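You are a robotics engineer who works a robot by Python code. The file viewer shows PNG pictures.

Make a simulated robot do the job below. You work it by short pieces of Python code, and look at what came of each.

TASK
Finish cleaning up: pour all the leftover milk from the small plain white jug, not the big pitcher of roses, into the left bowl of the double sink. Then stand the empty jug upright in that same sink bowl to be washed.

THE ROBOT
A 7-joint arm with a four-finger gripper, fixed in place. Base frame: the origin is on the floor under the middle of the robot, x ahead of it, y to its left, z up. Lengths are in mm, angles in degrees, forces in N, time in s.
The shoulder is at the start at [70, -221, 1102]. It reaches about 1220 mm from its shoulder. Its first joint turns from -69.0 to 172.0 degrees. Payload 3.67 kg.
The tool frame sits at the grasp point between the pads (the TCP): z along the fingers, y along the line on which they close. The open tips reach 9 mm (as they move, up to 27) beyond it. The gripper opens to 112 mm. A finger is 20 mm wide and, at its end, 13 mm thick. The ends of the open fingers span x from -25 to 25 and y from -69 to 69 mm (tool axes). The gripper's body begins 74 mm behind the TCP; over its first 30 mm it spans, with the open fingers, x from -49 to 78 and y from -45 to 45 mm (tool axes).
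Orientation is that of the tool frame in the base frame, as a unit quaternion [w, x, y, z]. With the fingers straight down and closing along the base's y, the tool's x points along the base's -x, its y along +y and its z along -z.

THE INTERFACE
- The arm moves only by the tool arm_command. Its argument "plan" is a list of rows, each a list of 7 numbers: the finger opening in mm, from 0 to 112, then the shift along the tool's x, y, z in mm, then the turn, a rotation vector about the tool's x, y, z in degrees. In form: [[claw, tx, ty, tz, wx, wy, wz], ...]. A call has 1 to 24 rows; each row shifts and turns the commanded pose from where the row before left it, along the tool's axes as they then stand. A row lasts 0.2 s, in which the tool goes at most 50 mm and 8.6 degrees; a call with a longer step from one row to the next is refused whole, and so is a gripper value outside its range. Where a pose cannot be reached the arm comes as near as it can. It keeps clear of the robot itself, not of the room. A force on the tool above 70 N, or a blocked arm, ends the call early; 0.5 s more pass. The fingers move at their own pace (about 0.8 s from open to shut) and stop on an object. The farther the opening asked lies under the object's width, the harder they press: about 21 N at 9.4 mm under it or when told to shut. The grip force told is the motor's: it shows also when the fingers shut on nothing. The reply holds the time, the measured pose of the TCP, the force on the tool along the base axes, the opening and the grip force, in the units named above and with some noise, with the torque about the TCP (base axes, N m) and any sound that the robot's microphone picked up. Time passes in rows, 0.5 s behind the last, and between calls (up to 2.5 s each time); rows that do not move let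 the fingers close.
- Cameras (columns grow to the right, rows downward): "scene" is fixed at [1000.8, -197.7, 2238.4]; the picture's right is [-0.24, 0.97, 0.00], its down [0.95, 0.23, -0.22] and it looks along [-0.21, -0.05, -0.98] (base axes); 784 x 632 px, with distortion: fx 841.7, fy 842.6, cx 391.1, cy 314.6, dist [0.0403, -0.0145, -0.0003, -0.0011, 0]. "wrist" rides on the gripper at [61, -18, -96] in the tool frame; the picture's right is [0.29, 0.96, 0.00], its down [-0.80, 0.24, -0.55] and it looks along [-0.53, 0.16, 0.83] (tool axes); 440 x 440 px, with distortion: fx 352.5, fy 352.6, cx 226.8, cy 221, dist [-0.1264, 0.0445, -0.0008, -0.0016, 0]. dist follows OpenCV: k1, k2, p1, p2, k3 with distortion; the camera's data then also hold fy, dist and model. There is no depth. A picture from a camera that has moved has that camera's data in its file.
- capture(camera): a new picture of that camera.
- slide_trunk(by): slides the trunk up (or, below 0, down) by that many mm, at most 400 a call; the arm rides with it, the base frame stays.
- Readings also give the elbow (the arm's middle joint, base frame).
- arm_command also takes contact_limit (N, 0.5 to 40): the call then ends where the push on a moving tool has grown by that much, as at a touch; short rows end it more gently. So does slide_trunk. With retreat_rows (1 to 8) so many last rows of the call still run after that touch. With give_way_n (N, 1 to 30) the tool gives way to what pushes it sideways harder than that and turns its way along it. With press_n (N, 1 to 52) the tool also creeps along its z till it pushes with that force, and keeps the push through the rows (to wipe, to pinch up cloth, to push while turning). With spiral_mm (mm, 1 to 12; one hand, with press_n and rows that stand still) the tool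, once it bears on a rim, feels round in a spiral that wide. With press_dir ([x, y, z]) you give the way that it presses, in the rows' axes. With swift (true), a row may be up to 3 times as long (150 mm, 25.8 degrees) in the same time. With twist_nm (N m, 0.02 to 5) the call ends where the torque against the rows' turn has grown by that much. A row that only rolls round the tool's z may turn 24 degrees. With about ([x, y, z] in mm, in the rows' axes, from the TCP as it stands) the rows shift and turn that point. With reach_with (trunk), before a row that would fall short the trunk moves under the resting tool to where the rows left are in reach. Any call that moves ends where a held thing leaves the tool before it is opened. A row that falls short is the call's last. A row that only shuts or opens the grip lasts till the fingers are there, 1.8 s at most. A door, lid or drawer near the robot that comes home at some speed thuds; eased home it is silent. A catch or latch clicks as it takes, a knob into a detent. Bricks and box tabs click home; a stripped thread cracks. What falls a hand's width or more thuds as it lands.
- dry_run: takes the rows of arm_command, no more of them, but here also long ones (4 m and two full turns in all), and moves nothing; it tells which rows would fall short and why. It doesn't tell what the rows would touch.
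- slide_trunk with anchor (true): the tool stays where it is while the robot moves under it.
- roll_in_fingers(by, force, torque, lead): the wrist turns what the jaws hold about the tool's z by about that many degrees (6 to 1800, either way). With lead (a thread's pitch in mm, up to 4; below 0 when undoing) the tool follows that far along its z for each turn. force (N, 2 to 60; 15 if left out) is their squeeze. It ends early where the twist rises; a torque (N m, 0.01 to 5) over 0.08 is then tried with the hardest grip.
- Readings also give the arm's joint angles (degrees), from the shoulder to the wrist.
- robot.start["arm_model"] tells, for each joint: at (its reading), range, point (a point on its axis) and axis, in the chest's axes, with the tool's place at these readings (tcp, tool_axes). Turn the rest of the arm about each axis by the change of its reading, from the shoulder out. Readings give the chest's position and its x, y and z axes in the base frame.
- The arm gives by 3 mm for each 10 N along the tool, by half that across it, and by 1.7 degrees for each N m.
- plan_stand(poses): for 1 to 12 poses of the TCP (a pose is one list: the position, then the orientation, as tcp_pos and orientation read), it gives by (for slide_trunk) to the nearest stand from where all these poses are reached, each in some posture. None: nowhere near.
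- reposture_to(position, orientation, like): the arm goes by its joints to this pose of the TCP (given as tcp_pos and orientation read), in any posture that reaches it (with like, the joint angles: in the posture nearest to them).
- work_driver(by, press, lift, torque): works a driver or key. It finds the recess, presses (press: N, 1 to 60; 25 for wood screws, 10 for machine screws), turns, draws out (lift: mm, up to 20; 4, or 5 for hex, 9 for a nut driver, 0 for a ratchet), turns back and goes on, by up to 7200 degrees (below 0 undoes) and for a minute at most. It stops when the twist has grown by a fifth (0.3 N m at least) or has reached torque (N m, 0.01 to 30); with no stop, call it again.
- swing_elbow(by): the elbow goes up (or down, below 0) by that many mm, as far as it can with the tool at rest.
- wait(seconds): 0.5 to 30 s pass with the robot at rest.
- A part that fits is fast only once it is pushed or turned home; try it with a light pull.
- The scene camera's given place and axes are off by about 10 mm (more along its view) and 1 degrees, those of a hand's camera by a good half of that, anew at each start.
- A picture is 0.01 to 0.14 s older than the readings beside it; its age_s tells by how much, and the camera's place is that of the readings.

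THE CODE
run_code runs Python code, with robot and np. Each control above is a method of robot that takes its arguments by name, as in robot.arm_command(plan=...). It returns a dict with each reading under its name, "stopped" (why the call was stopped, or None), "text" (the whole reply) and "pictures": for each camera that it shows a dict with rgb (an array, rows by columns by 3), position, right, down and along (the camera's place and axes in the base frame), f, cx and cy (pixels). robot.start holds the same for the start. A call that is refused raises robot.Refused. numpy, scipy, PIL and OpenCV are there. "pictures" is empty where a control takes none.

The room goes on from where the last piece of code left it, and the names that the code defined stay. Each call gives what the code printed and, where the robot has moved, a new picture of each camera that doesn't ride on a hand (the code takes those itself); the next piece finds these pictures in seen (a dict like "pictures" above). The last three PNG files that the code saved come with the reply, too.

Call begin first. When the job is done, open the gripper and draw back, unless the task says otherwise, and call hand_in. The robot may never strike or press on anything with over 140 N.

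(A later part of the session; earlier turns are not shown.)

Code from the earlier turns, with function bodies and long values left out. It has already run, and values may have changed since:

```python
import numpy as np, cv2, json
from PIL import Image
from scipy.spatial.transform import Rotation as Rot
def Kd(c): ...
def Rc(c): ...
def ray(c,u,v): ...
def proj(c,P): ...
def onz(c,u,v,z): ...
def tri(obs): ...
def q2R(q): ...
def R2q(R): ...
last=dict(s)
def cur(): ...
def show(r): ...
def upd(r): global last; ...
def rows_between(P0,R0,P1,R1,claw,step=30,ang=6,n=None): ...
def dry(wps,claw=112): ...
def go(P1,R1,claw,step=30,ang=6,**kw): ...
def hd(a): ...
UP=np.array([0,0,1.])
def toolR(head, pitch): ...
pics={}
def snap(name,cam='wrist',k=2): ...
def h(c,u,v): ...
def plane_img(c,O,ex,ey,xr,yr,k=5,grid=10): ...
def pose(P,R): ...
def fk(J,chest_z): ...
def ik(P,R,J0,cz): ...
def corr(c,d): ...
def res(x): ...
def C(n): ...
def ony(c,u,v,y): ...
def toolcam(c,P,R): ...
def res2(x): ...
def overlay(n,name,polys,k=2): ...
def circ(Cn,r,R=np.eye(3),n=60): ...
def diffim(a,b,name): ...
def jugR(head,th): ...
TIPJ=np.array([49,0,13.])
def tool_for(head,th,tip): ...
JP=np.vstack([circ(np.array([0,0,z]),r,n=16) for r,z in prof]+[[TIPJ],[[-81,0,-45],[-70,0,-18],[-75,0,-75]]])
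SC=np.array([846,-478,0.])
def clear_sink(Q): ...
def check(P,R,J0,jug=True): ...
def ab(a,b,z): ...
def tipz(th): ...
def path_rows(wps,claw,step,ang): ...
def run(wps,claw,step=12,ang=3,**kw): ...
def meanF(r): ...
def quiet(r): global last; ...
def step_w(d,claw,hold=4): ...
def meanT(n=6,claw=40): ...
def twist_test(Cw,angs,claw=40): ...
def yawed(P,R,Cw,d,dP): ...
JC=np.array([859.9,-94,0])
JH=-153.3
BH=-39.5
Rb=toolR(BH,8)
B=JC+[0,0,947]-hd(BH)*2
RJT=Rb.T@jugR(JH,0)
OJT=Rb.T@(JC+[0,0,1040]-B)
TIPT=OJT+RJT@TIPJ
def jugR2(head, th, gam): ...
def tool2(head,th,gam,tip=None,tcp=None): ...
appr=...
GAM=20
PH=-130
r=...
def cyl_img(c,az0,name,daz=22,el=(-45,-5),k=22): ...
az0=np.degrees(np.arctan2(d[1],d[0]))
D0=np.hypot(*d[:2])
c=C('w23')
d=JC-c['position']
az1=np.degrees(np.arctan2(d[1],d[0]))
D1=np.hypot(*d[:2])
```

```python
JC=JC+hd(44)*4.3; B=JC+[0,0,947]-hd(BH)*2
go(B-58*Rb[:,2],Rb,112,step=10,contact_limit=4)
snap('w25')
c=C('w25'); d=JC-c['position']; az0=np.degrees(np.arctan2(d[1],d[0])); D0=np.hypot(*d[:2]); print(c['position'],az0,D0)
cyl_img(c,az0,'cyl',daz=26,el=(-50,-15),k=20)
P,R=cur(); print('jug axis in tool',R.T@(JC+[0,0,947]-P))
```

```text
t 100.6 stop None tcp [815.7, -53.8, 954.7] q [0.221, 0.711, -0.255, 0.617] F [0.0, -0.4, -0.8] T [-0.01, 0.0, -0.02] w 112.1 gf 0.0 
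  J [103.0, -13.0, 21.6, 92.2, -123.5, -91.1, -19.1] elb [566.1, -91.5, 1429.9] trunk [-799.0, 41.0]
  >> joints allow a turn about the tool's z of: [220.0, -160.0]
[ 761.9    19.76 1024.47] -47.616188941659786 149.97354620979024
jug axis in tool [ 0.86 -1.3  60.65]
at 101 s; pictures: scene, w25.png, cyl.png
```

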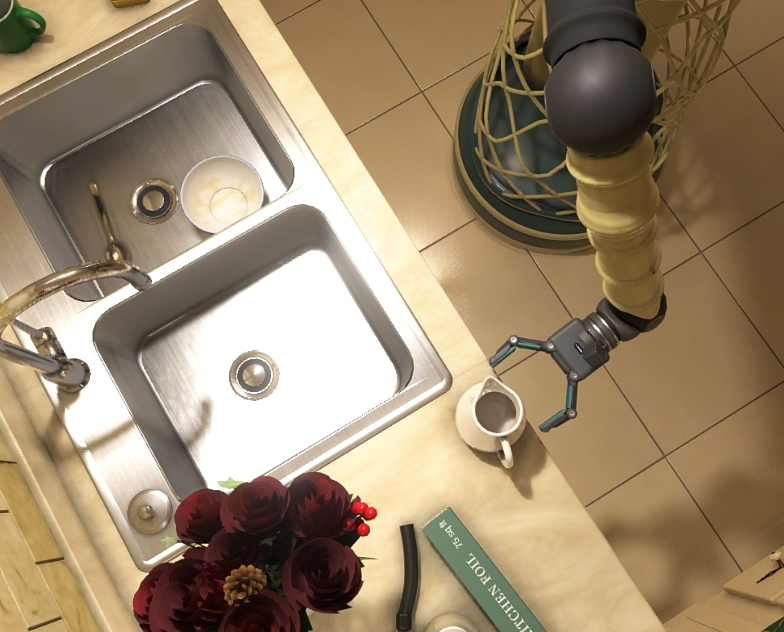

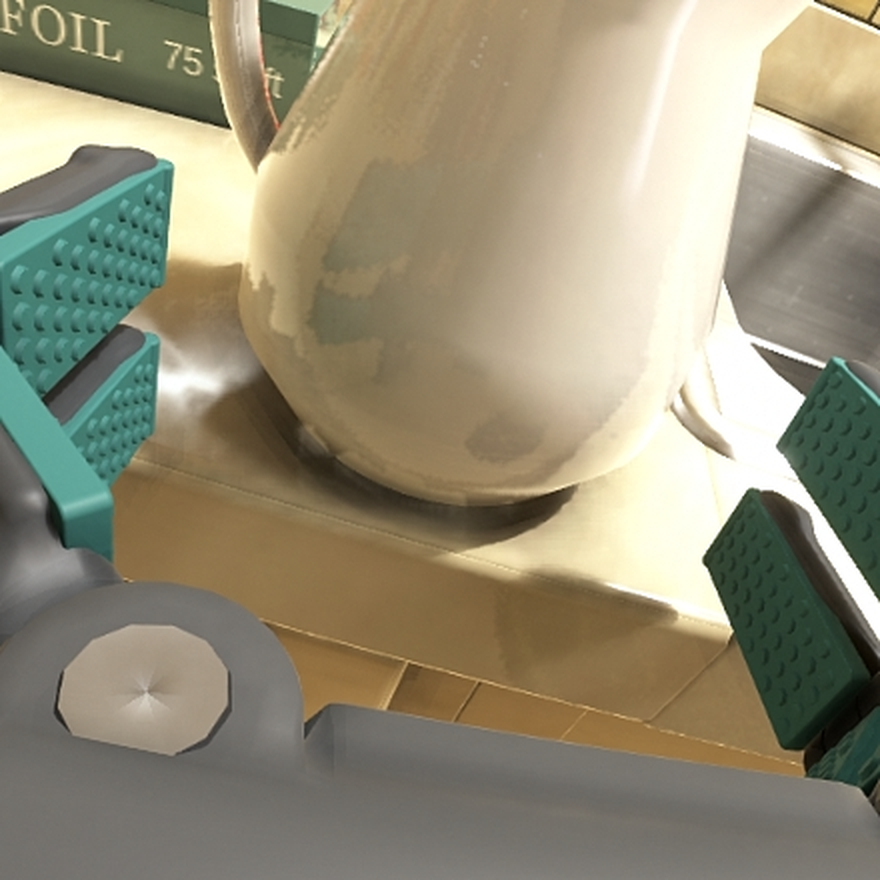

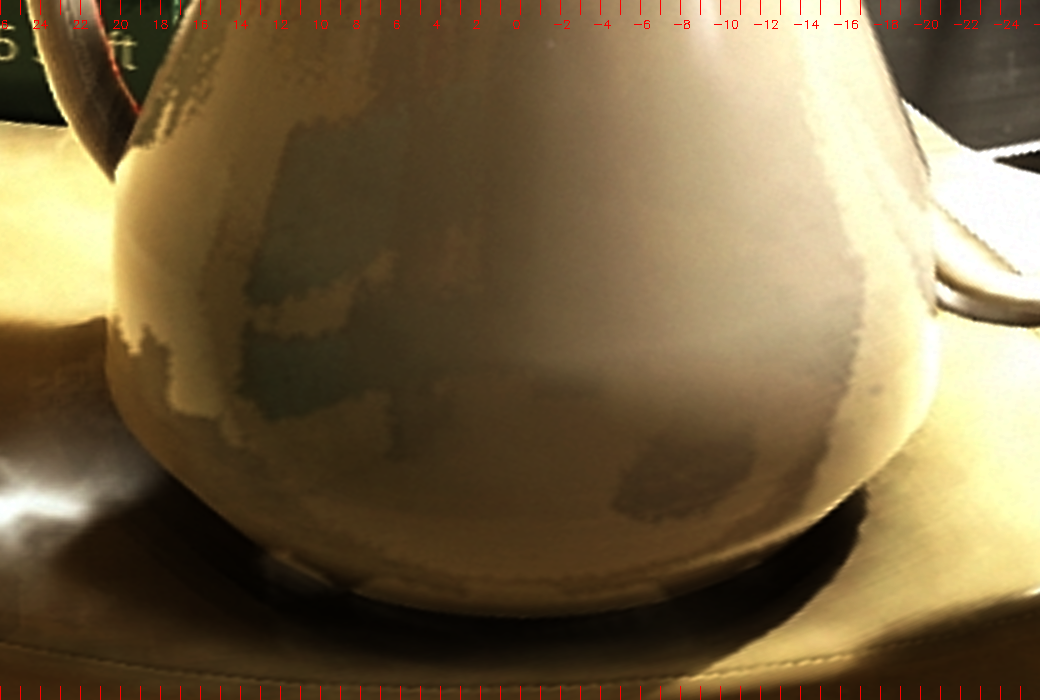

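```python
JC=JC+hd(-137)*0.3; B=JC+[0,0,947]-hd(BH)*2
r=go(B-28*Rb[:,2],Rb,112,step=6,contact_limit=3)
P,R=cur(); print('jug axis in tool',R.T@(JC+[0,0,947]-P))
if not r['stopped']:
    r=go(B,Rb,112,step=5,contact_limit=3)
P,R=cur(); print('jug axis in tool',R.T@(JC+[0,0,947]-P))
upd(robot.wait(seconds=0.6))
c=snap('w26')
sc=robot.capture(camera='scene')['pictures']['scene']['rgb']
Image.fromarray(sc[330:490,430:590]).resize((800,800),Image.LANCZOS).save('jug0.png')
```

```text
t 102.2 stop None tcp [839.3, -71.8, 949.6] q [0.223, 0.71, -0.256, 0.616] F [-0.5, -0.2, -0.6] T [-0.02, 0.0, 0.02] w 112.1 gf 0.1 
  J [101.8, -11.8, 20.3, 89.7, -125.1, -89.1, -20.2] elb [576.6, -105.6, 1421.3] trunk [-799.0, 41.0]
  >> joints allow a turn about the tool's z of: [220.0, -150.0]
jug axis in tool [ 1.71 -0.07 30.53]
t 103.8 stop None tcp [863.6, -89.0, 948.3] q [0.222, 0.711, -0.256, 0.616] F [0.4, -0.2, 0.0] T [0.0, 0.0, 0.0] w 112.1 gf 0.0 
  J [101.4, -10.5, 19.1, 87.4, -126.4, -87.0, -21.4] elb [578.4, -116.1, 1414.7] trunk [-799.0, 41.0]
  >> joints allow a turn about the tool's z of: [220.0, -150.0]
jug axis in tool [-1.18  2.23  0.95]
t 104.4 stop None tcp [863.4, -88.9, 948.3] q [0.221, 0.711, -0.255, 0.616] F [0.0, 0.3, 0.1] T [-0.02, -0.02, -0.04] w 112.1 gf 0.0 
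  J [101.4, -10.5, 19.2, 87.5, -126.4, -86.9, -21.4] elb [578.4, -116.1, 1414.7] trunk [-799.0, 41.0]
  >> mean force: [0.12, 0.11, -0.09]
at 104 s; pictures: scene, w26.png, jug0.png
```

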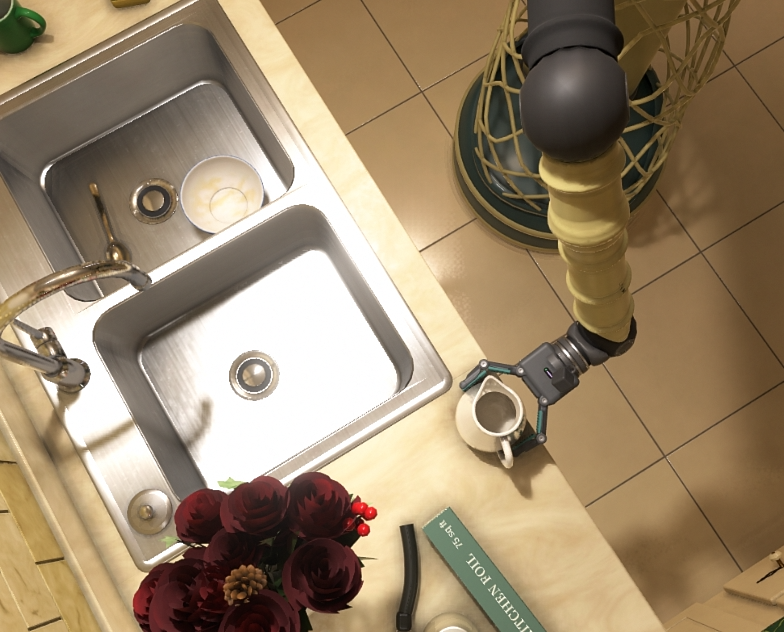

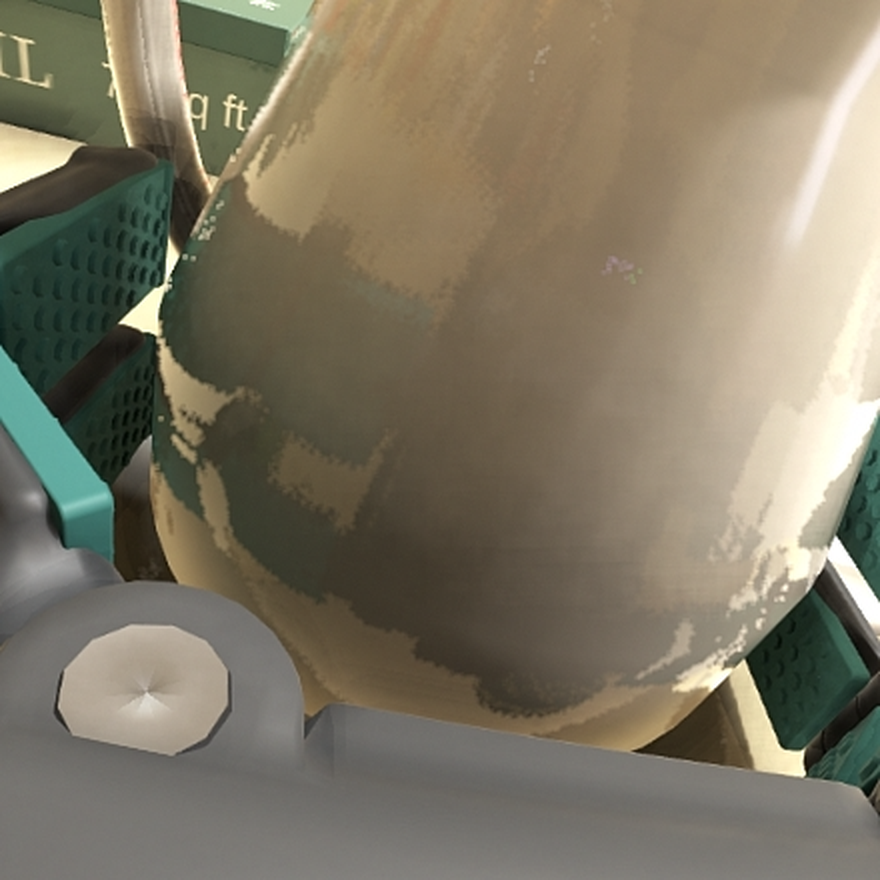

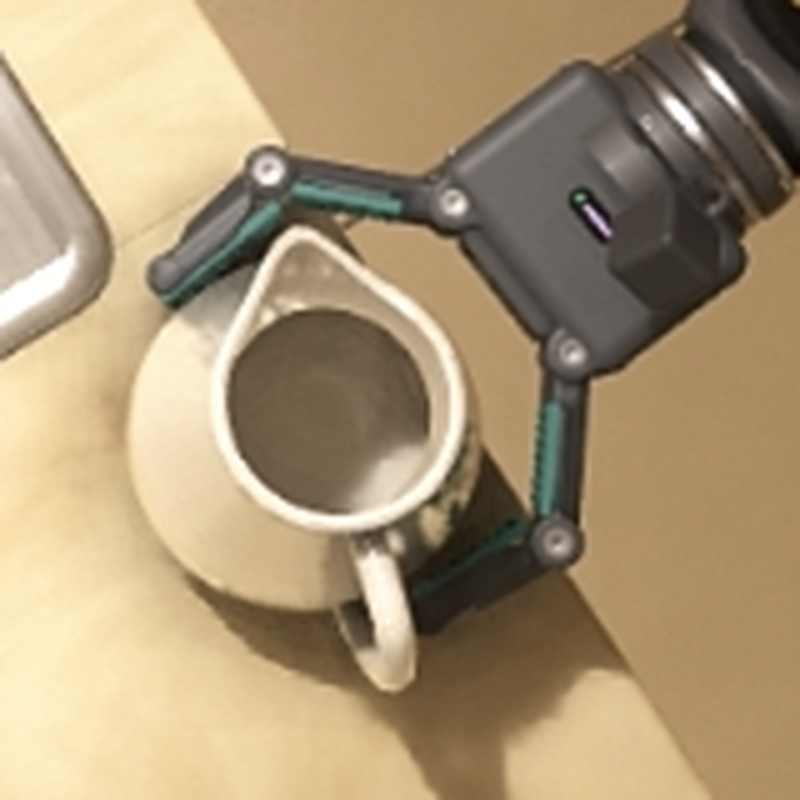

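```python
def jug_polys(JC,JH):
    hb=[(-53,945),(-62,952),(-70,963),(-75,980),(-77,997),(-74,1012),(-66,1022),(-55,1025),(-40,1021)]
    return [circ(JC+[0,0,934],53.1,n=120),circ(JC+[0,0,959],52.1,n=120),circ(JC+[0,0,1040],36.1),[JC+hd(JH)*a+[0,0,z] for a,z in hb]]
overlay('w26','w26o',jug_polys(JC,JH))
pics['s26']=robot.capture(camera='scene')['pictures']['scene']
P,R=cur()
overlay('s26','s26o',jug_polys(JC,JH)+[[P+R@np.array([25,y,z]) for y in(-56,56) for z in(10,0,-10,-35)]],k=6)
Image.open('s26o.png').crop((430*6,330*6,590*6,490*6)).save('s26o.png')
```

```text
at 104 s; pictures: w26o.png, s26o.png
```

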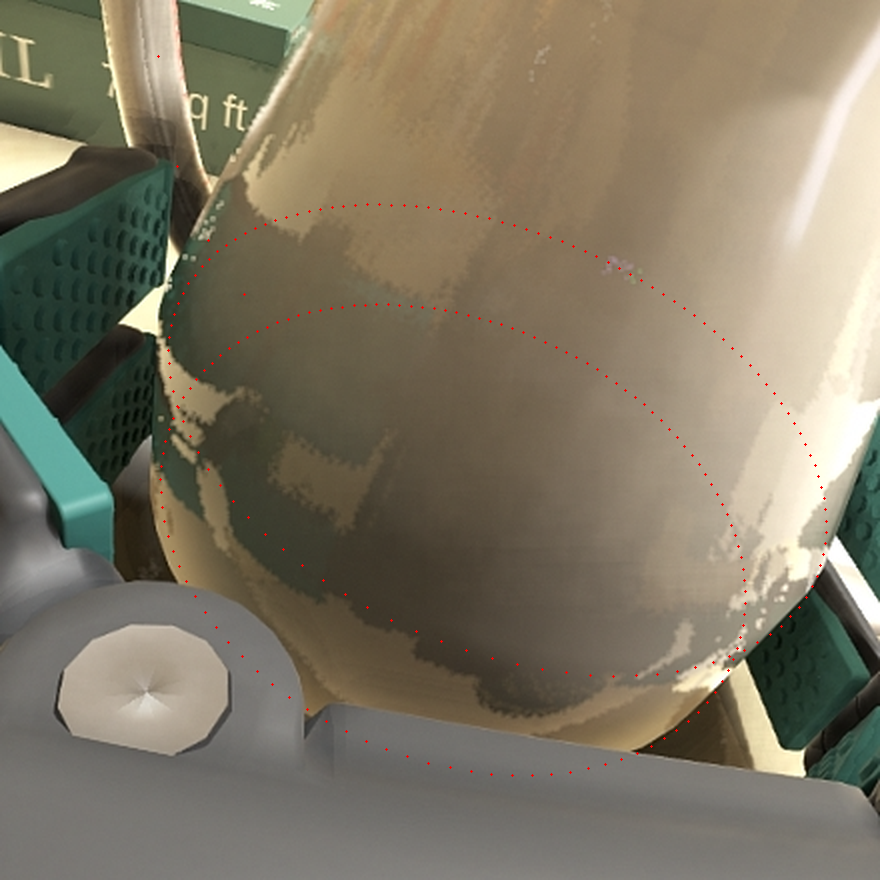

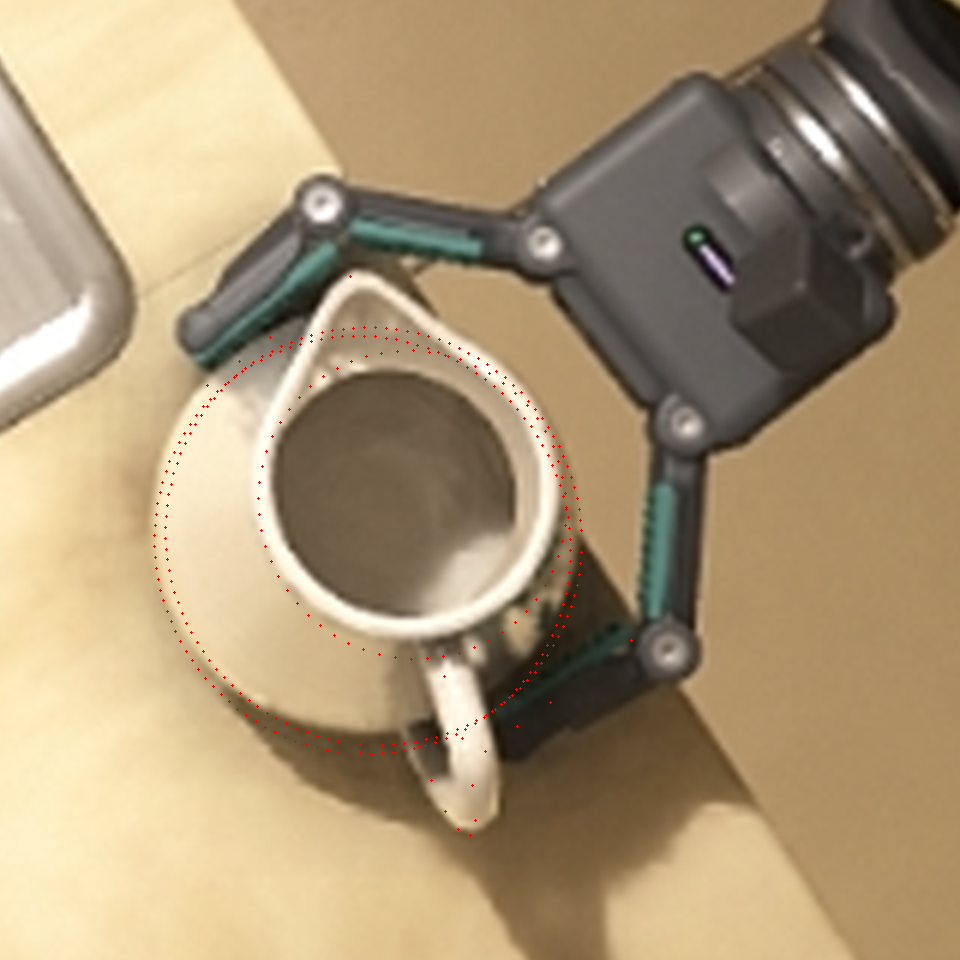

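```python
upd(robot.arm_command(plan=[[112,-0.7,1.3,0.5,0,0,0],[112,0,0,0,0,0,0]]))
CL=60
upd(robot.arm_command(plan=[[w,0,0,0,0,0,0] for w in (108,104,100,96,90,80,60,60,60)]))
Pgrip,Rgrip=cur()
snap('w27')
for i in range(3): r=step_w([0,0,2],CL,hold=3)
r=upd(robot.wait(seconds=3))
snap('w28'); diffim('w27','w28','d')
```

```text
t 104.9 stop None tcp [861.2, -90.9, 947.1] q [0.221, 0.711, -0.255, 0.617] F [-0.1, -0.5, 1.0] T [0.02, -0.02, -0.03] w 112.1 gf 0.1 
  J [101.4, -10.4, 19.1, 87.6, -126.4, -86.9, -21.2] elb [578.4, -116.1, 1414.7] trunk [-799.0, 41.0]
  >> joints allow a turn about the tool's z of: [220.0, -150.0]
t 107.3 stop None tcp [861.6, -91.0, 946.7] q [0.219, 0.71, -0.254, 0.62] F [0.0, -0.3, 0.9] T [-0.02, 0.04, -0.05] w 105.3 gf 20.4 
  J [101.4, -10.5, 18.9, 87.7, -126.8, -86.9, -20.8] elb [578.4, -116.1, 1414.7] trunk [-799.0, 41.0]
  >> mean force: [-0.37, 0.19, 0.73]
  >> joints allow a turn about the tool's z of: [220.0, -150.0]
108.2 [862.7, -92.4, 948.7] F [ 0.26 -0.24 -4.85] T [0.02, 0.02, 0.0] w 105.3 gf 20.7 
109.1 [861.3, -91.8, 952.1] F [-0.18  0.   -4.74] T [-0.03, 0.01, -0.03] w 105.3 gf 20.9 
110.0 [861.8, -91.6, 952.5] F [-0.32 -0.27 -4.86] T [-0.03, 0.0, -0.03] w 105.3 gf 20.8 
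t 113.0 stop None tcp [862.1, -92.1, 952.0] q [0.219, 0.71, -0.254, 0.619] F [0.2, -0.7, -3.8] T [0.0, 0.02, 0.0] w 105.3 gf 19.9 
  J [102.1, -10.5, 18.9, 88.2, -126.6, -86.8, -20.8] elb [573.0, -113.9, 1421.0] trunk [-799.0, 41.0]
  >> mean force: [-0.01, -0.01, -4.45]
at 113 s; pictures: scene, w27.png, w28.png, d.png
```

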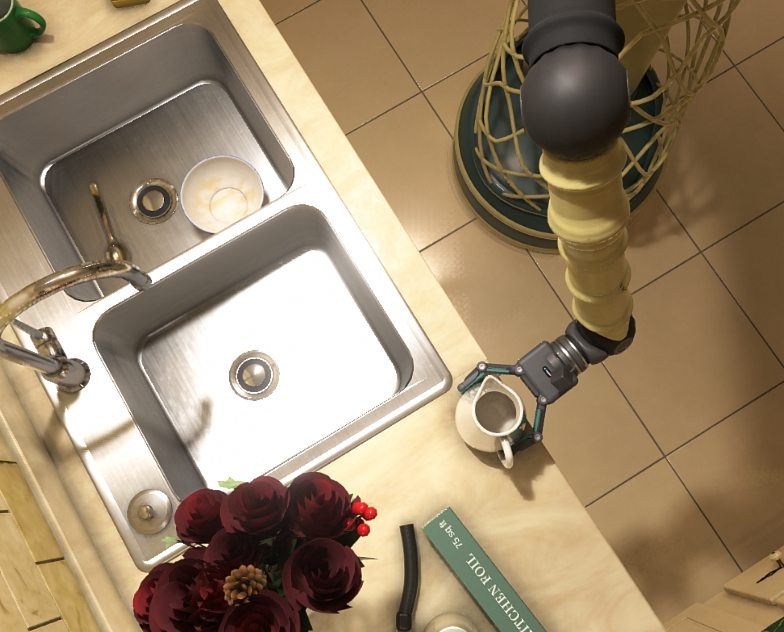

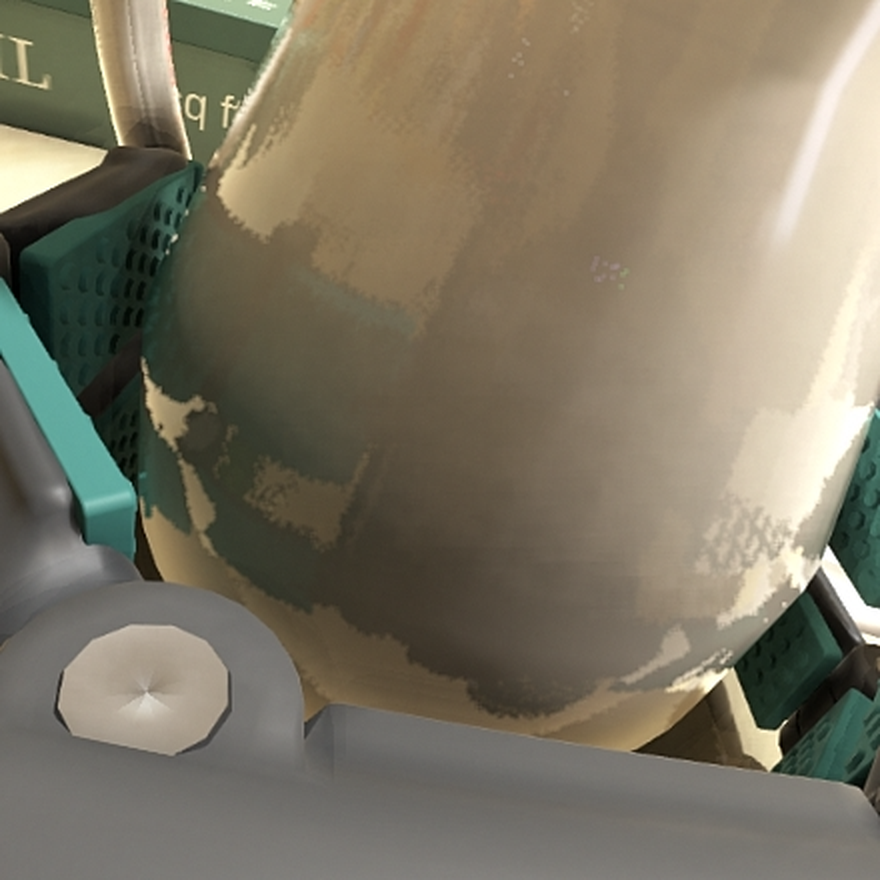

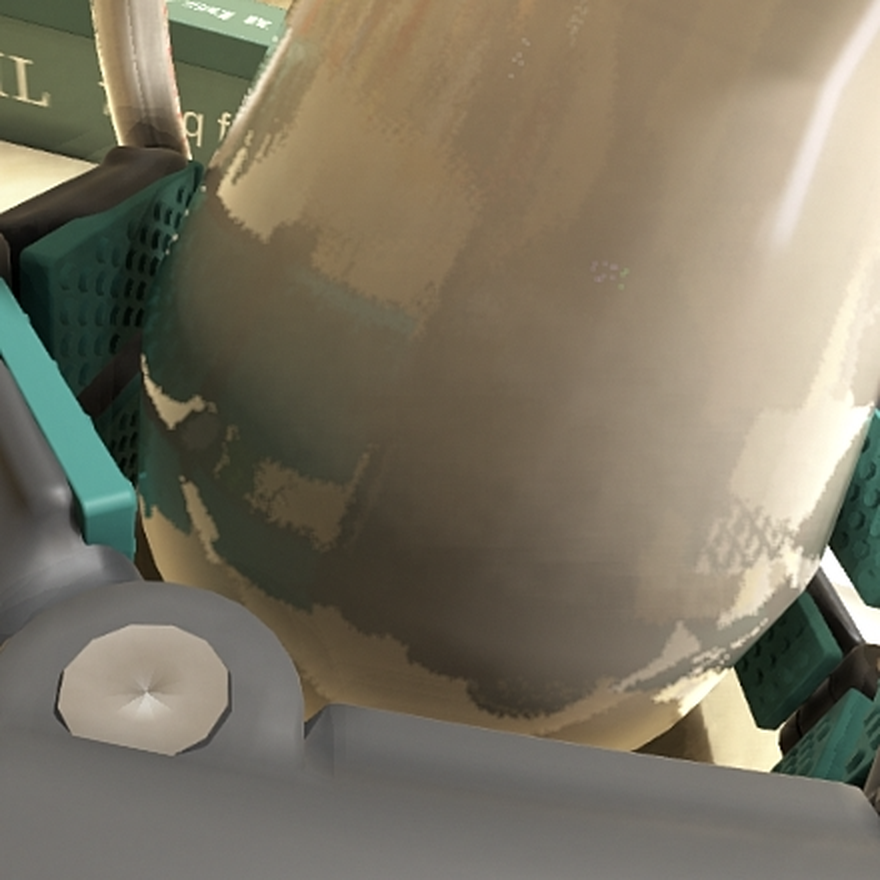

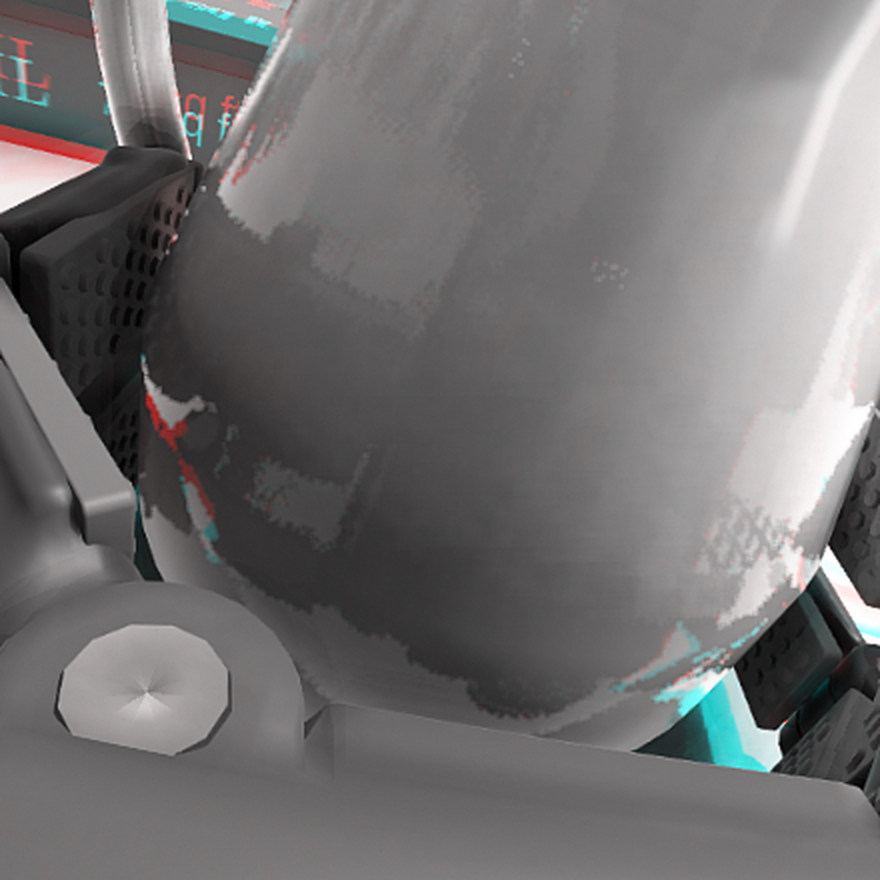

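```python
P,R=cur(); up=R.T@UP
def row(d,w=(0,0,0)): return [CL,*map(float,d),*map(float,w)]
Z=row([0,0,0])
r=upd(robot.arm_command(plan=[row(up*14),row(-up*12),row(up*12),row(-up*12),row(up*12),Z,Z,Z,Z]))
if not r['stopped'] and meanF(r)[2]<-4:
    r=upd(robot.arm_command(plan=[row(up*5)]*4+[Z]*6))
    r=upd(robot.wait(seconds=3))
snap('w29'); diffim('w27','w29','d')
```

```text
t 115.1 stop None tcp [861.7, -93.0, 967.1] q [0.219, 0.71, -0.255, 0.618] F [0.0, 0.0, -4.6] T [-0.06, 0.01, -0.02] w 105.3 gf 20.5 
  J [103.7, -10.1, 19.5, 89.6, -126.5, -86.8, -21.2] elb [574.6, -120.8, 1436.5] trunk [-799.0, 41.0]
  >> mean force: [-0.24, 0.19, -4.62]
  >> joints allow a turn about the tool's z of: [220.0, -150.0]
t 117.1 stop None tcp [860.5, -92.3, 985.5] q [0.219, 0.71, -0.254, 0.619] F [-0.7, 0.0, -4.7] T [-0.03, -0.02, 0.03] w 105.3 gf 20.4 
  J [105.7, -9.6, 20.4, 91.2, -126.2, -87.1, -21.8] elb [572.1, -124.0, 1450.9] trunk [-799.0, 41.0]
  >> mean force: [0.06, 0.09, -4.69]
  >> joints allow a turn about the tool's z of: [220.0, -150.0]
t 120.1 stop None tcp [860.6, -92.3, 985.5] q [0.219, 0.71, -0.254, 0.619] F [-0.4, -0.4, -5.5] T [-0.01, 0.01, 0.03] w 105.3 gf 20.9 
  J [105.7, -9.6, 20.4, 91.2, -126.2, -87.1, -21.8] elb [572.1, -124.0, 1450.9] trunk [-799.0, 41.0]
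  >> mean force: [0.16, 0.06, -4.41]
at 120 s; pictures: scene, w29.png, d.png
```

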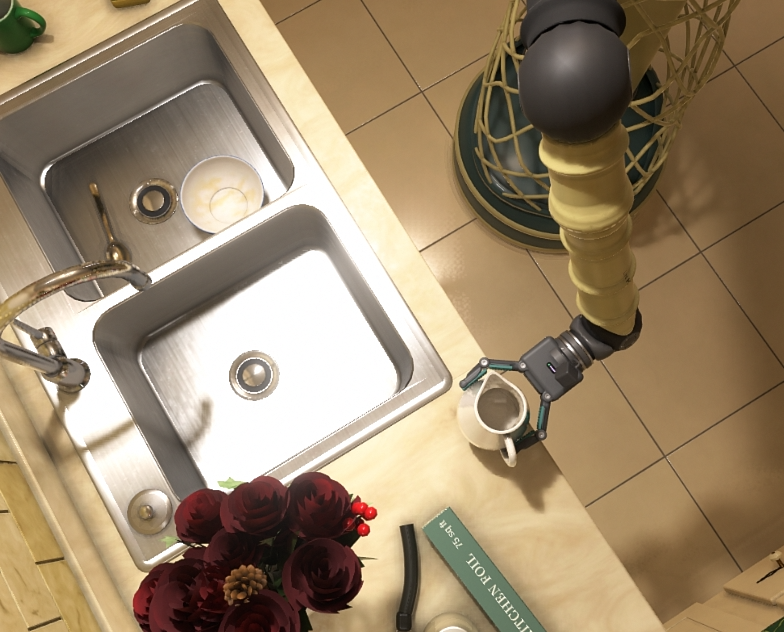

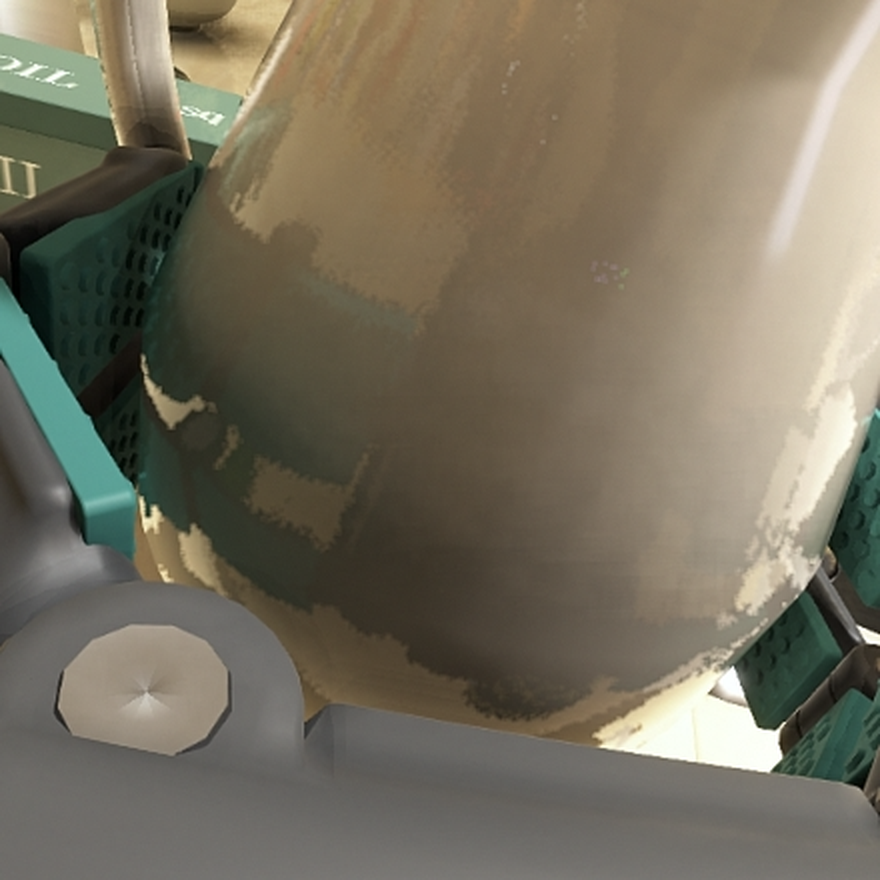

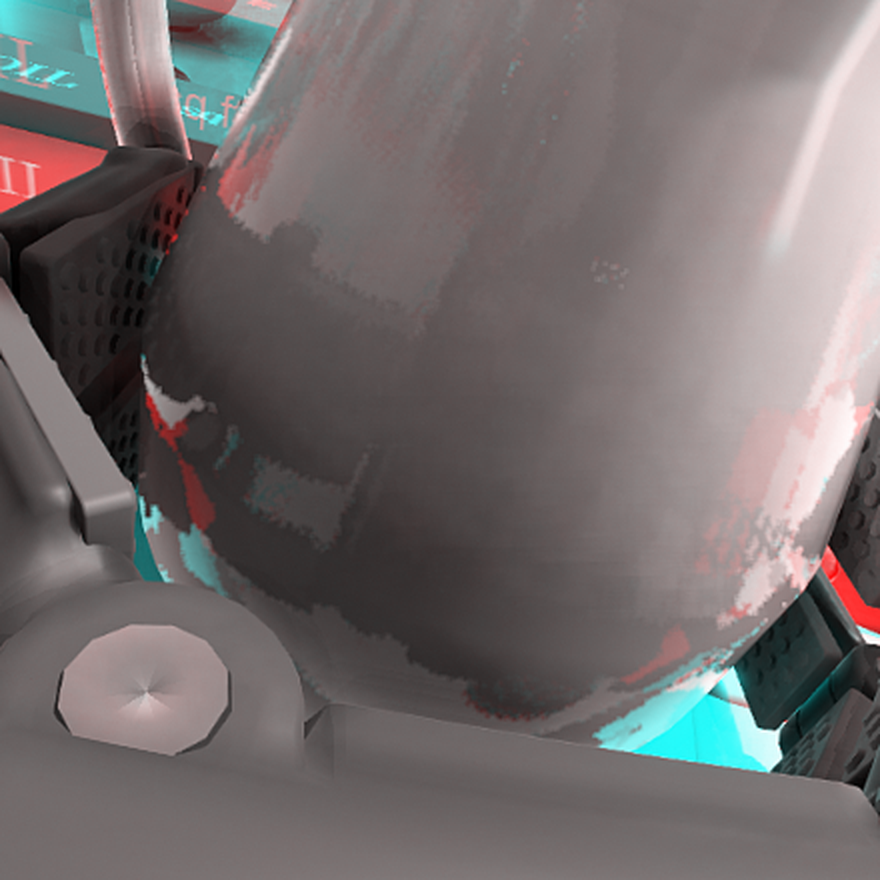

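```python
RJT=Rgrip.T@jugR(JH,0); OJT=Rgrip.T@(Pgrip*[1,1,0]+hd(BH)*0.5+[0,0,1040]-Pgrip); TIPT=OJT+RJT@TIPJ; JPT=OJT+JP@RJT.T
GAM=18; PH=-141
def zc(th): return np.interp(th,[0,60,90,105,130],[1000,1000,1003,1010,1022])
def ac(th): return np.interp(th,[0,90,130],[90,90,65])
def pourpose(th): return tool2(PH,th,GAM,tcp=ab(ac(th),-25,zc(th)))
carry=[(np.array([858,-110,1000.]),Rgrip),(ab(150,-150,1000),toolR(-42,7.8)),pourpose(0)]
J=np.array(last['joint angles'])
for P,R in carry: J=check(P,R,J)
ths=(20,40,60,70,80,90,100,110,120,130)
for th in ths:
    P,R=pourpose(th); J=check(P,R,J); t=P+R@TIPT; print('     th',th,'tip a,b,z',((t-SC)@hd(45)).round(),((t-SC)@hd(-45)).round(),t[2].round(),'wrist z',(P-221*R[:,2])[2].round())
r=dry(carry+[pourpose(t) for t in ths],CL)
```

```text
[ 858. -110. 1000.] jug 47 hand 40 arm 54 tap 368 rose 220 [ 107.   -8.   20.   94. -127.  -87.  -21.] e 0.0
[ 846. -266. 1000.] jug 47 hand 40 arm 54 tap 214 rose 158 [ 109.    1.   12.  100. -134.  -84.  -15.] e 0.0
[ 892. -397. 1000.] jug 65 hand 53 arm 54 tap 90 rose 129 [ 109.    8.    6.   94. -139.  -76.  -16.] e 0.0
[ 892. -397. 1000.] jug 71 hand 49 arm 44 tap 96 rose 119 [ 107.   12.   10.   94. -146.  -81.    2.] e 0.0
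     th 20 tip a,b,z 12.0 -48.0 1084.0 wrist z 1020.0
[ 892. -397. 1000.] jug 79 hand 41 arm 32 tap 112 rose 115 [ 105.   16.   14.   93. -151.  -86.   19.] e 0.0
     th 40 tip a,b,z -12.0 -50.0 1052.0 wrist z 1008.0
[ 892. -397. 1000.] jug 75 hand 31 arm 19 tap 135 rose 117 [ 103.   20.   18.   92. -157.  -91.   35.] e 0.0
     th 60 tip a,b,z -23.0 -52.0 1013.0 wrist z 995.0
[ 892. -397. 1001.] jug 71 hand 29 arm 13 tap 146 rose 113 [ 102.   21.   20.   92. -159.  -93.   43.] e 0.0
     th 70 tip a,b,z -24.0 -52.0 994.0 wrist z 989.0
[ 892. -397. 1002.] jug 68 hand 23 arm 8 tap 153 rose 115 [ 100.   23.   23.   91. -161.  -96.   51.] e 0.0
     th 80 tip a,b,z -21.0 -51.0 975.0 wrist z 984.0
[ 892. -397. 1003.] jug 67 hand 19 arm 3 tap 141 rose 120 [  99.   24.   25.   90. -163.  -98.   59.] e 0.0
     th 90 tip a,b,z -14.0 -51.0 956.0 wrist z 980.0
[ 888. -401. 1008.] jug 76 hand 20 arm 3 tap 124 rose 132 [  99.   25.   26.   90. -163. -100.   69.] e 0.0
     th 100 tip a,b,z -11.0 -50.0 943.0 wrist z 979.0
[ 883. -406. 1012.] jug 81 hand 24 arm 4 tap 109 rose 144 [  99.   25.   26.   91. -163. -101.   78.] e 0.0
     th 110 tip a,b,z -4.0 -48.0 932.0 wrist z 980.0
[ 879. -410. 1017.] jug 89 hand 26 arm 6 tap 96 rose 160 [  98.   26.   27.   91. -163. -103.   88.] e 0.0
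     th 120 tip a,b,z 4.0 -47.0 924.0 wrist z 982.0
[ 874. -414. 1022.] jug 96 hand 28 arm 8 tap 86 rose 176 [  98.   27.   28.   91. -163. -104.   96.] e 0.0
     th 130 tip a,b,z 15.0 -45.0 918.0 wrist z 985.0
every row is in reach
at 120 s; pictures: scene
```

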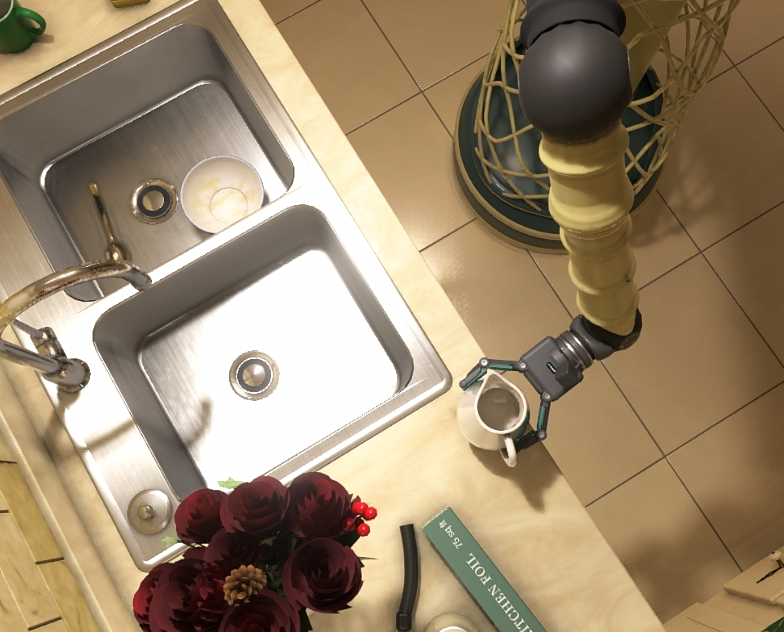

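```python
def zc(th): return np.interp(th,[0,60,90,105,130],[1002,1003,1010,1017,1028])
def run2(wps,claw,step=12,ang=3,need=None,**kw):
    rows=path_rows(wps,claw,step,ang)
    for i in range(0,len(rows),24):
        r=upd(robot.arm_command(plan=rows[i:i+24],**kw))
        if r['stopped'] or 'short' in r['text'] or (need and (r['grasp_force']<15 or abs(r['gripper_width']-need)>1.5)):
            print('HALT'); return False
    return True
ok=run2(carry[:1],CL,step=5,need=105.3)
if ok: ok=run2([carry[1],pourpose(0)],CL,step=12,need=105.3)
r=upd(robot.wait(seconds=1.5))
snap('w30'); diffim('w27','w30','d')
```

```text
t 121.5 stop None tcp [860.1, -109.6, 1001.5] q [0.218, 0.711, -0.254, 0.619] F [1.5, 0.6, -5.0] T [0.0, 0.01, 0.03] w 105.3 gf 21.2 
  J [107.7, -8.6, 19.6, 93.7, -126.5, -86.4, -21.0] elb [567.9, -133.4, 1470.1] trunk [-799.0, 41.0]
  >> joints allow a turn about the tool's z of: [220.0, -160.0]
t 126.8 stop None tcp [883.4, -376.8, 1002.7] q [0.248, 0.695, -0.285, 0.612] F [0.0, 0.5, -4.2] T [0.0, 0.0, -0.04] w 105.3 gf 20.3 
  J [109.3, 6.7, 6.5, 95.6, -138.2, -77.5, -15.3] elb [567.7, -279.5, 1487.1] trunk [-799.0, 41.0]
  >> joints allow a turn about the tool's z of: [210.0, -180.0]
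t 127.6 stop None tcp [889.4, -397.8, 1004.4] q [0.25, 0.695, -0.288, 0.61] F [-0.4, 0.2, -3.6] T [-0.02, 0.03, 0.01] w 105.3 gf 20.8 
  J [108.9, 8.0, 5.8, 94.1, -139.0, -76.3, -15.7] elb [569.0, -288.0, 1485.0] trunk [-799.0, 41.0]
  >> joints allow a turn about the tool's z of: [210.0, -180.0]
t 129.1 stop None tcp [889.3, -397.8, 1004.3] q [0.25, 0.695, -0.288, 0.61] F [-0.1, -0.2, -3.1] T [-0.05, -0.01, 0.01] w 105.3 gf 20.7 
  J [108.9, 7.9, 5.8, 94.1, -139.0, -76.3, -15.7] elb [569.0, -288.0, 1485.0] trunk [-799.0, 41.0]
  >> mean force: [0.16, 0.01, -4.6]
at 129 s; pictures: scene, w30.png, d.png
```

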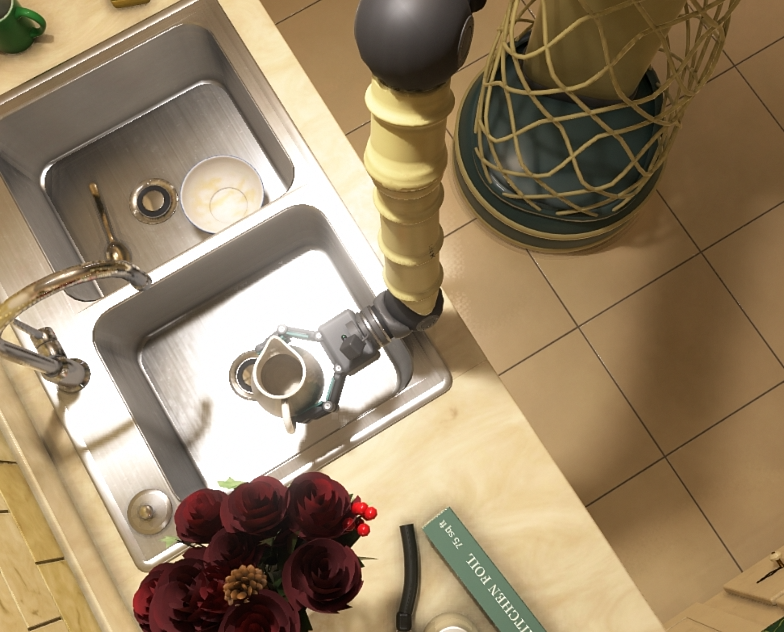

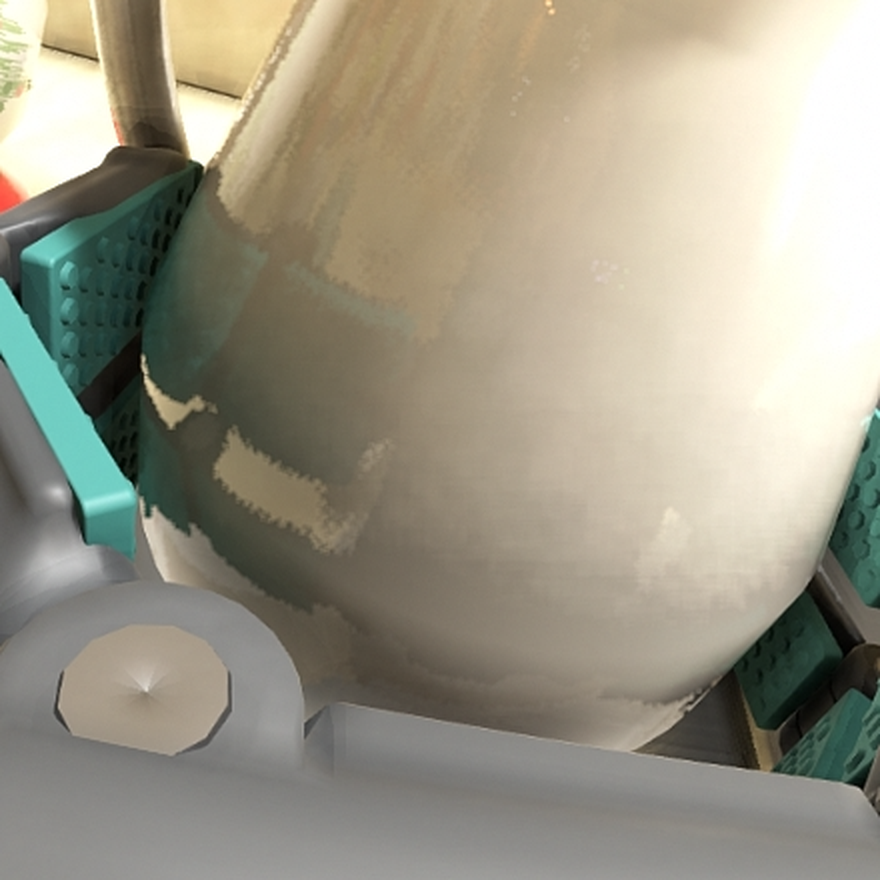

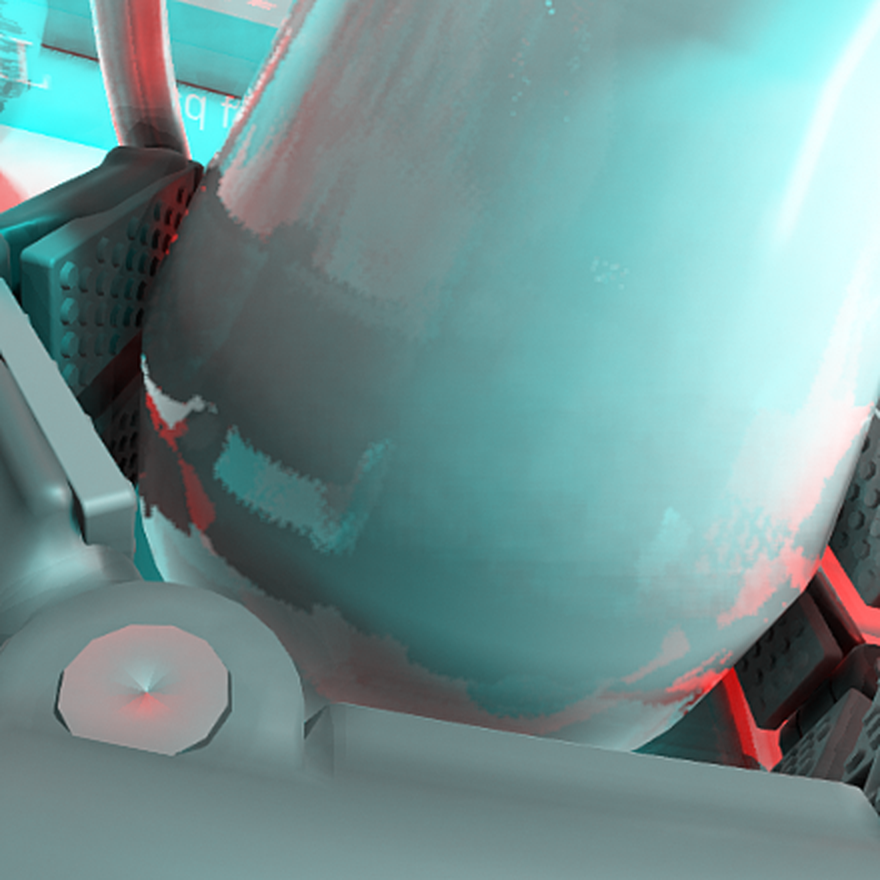

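```python
ok=run2([pourpose(t) for t in (15,30,45,55)],CL,step=10,ang=2.6,need=105.3)
r=upd(robot.wait(seconds=1.5))
snap('w31')
def scrop(name,box=(150,230,470,490),k=3):
    c=robot.capture(camera='scene')['pictures']['scene']; pics[name]=c
    im=Image.fromarray(c['rgb']).crop(box); im.resize((im.width*k,im.height*k),Image.LANCZOS).save(name+'.png')
scrop('s31')
```

```text
t 133.7 stop None tcp [892.2, -396.4, 1000.5] q [-0.085, 0.472, -0.523, 0.705] F [0.3, 0.3, -4.8] T [0.04, -0.04, 0.01] w 105.3 gf 20.7 
  J [105.6, 10.1, 7.3, 92.7, -147.2, -85.0, 39.7] elb [573.8, -307.5, 1454.4] trunk [-799.0, 41.0]
  >> joints allow a turn about the tool's z of: [150.0, -240.0]
t 135.2 stop None tcp [892.3, -396.4, 1000.6] q [-0.084, 0.472, -0.523, 0.705] F [0.1, 0.0, -4.7] T [0.02, -0.08, -0.01] w 105.3 gf 20.0 
  J [105.6, 10.1, 7.3, 92.8, -147.1, -85.0, 39.5] elb [573.8, -307.5, 1454.4] trunk [-799.0, 41.0]
  >> mean force: [-0.13, -0.25, -4.75]
at 135 s; pictures: scene, w31.png, s31.png
```

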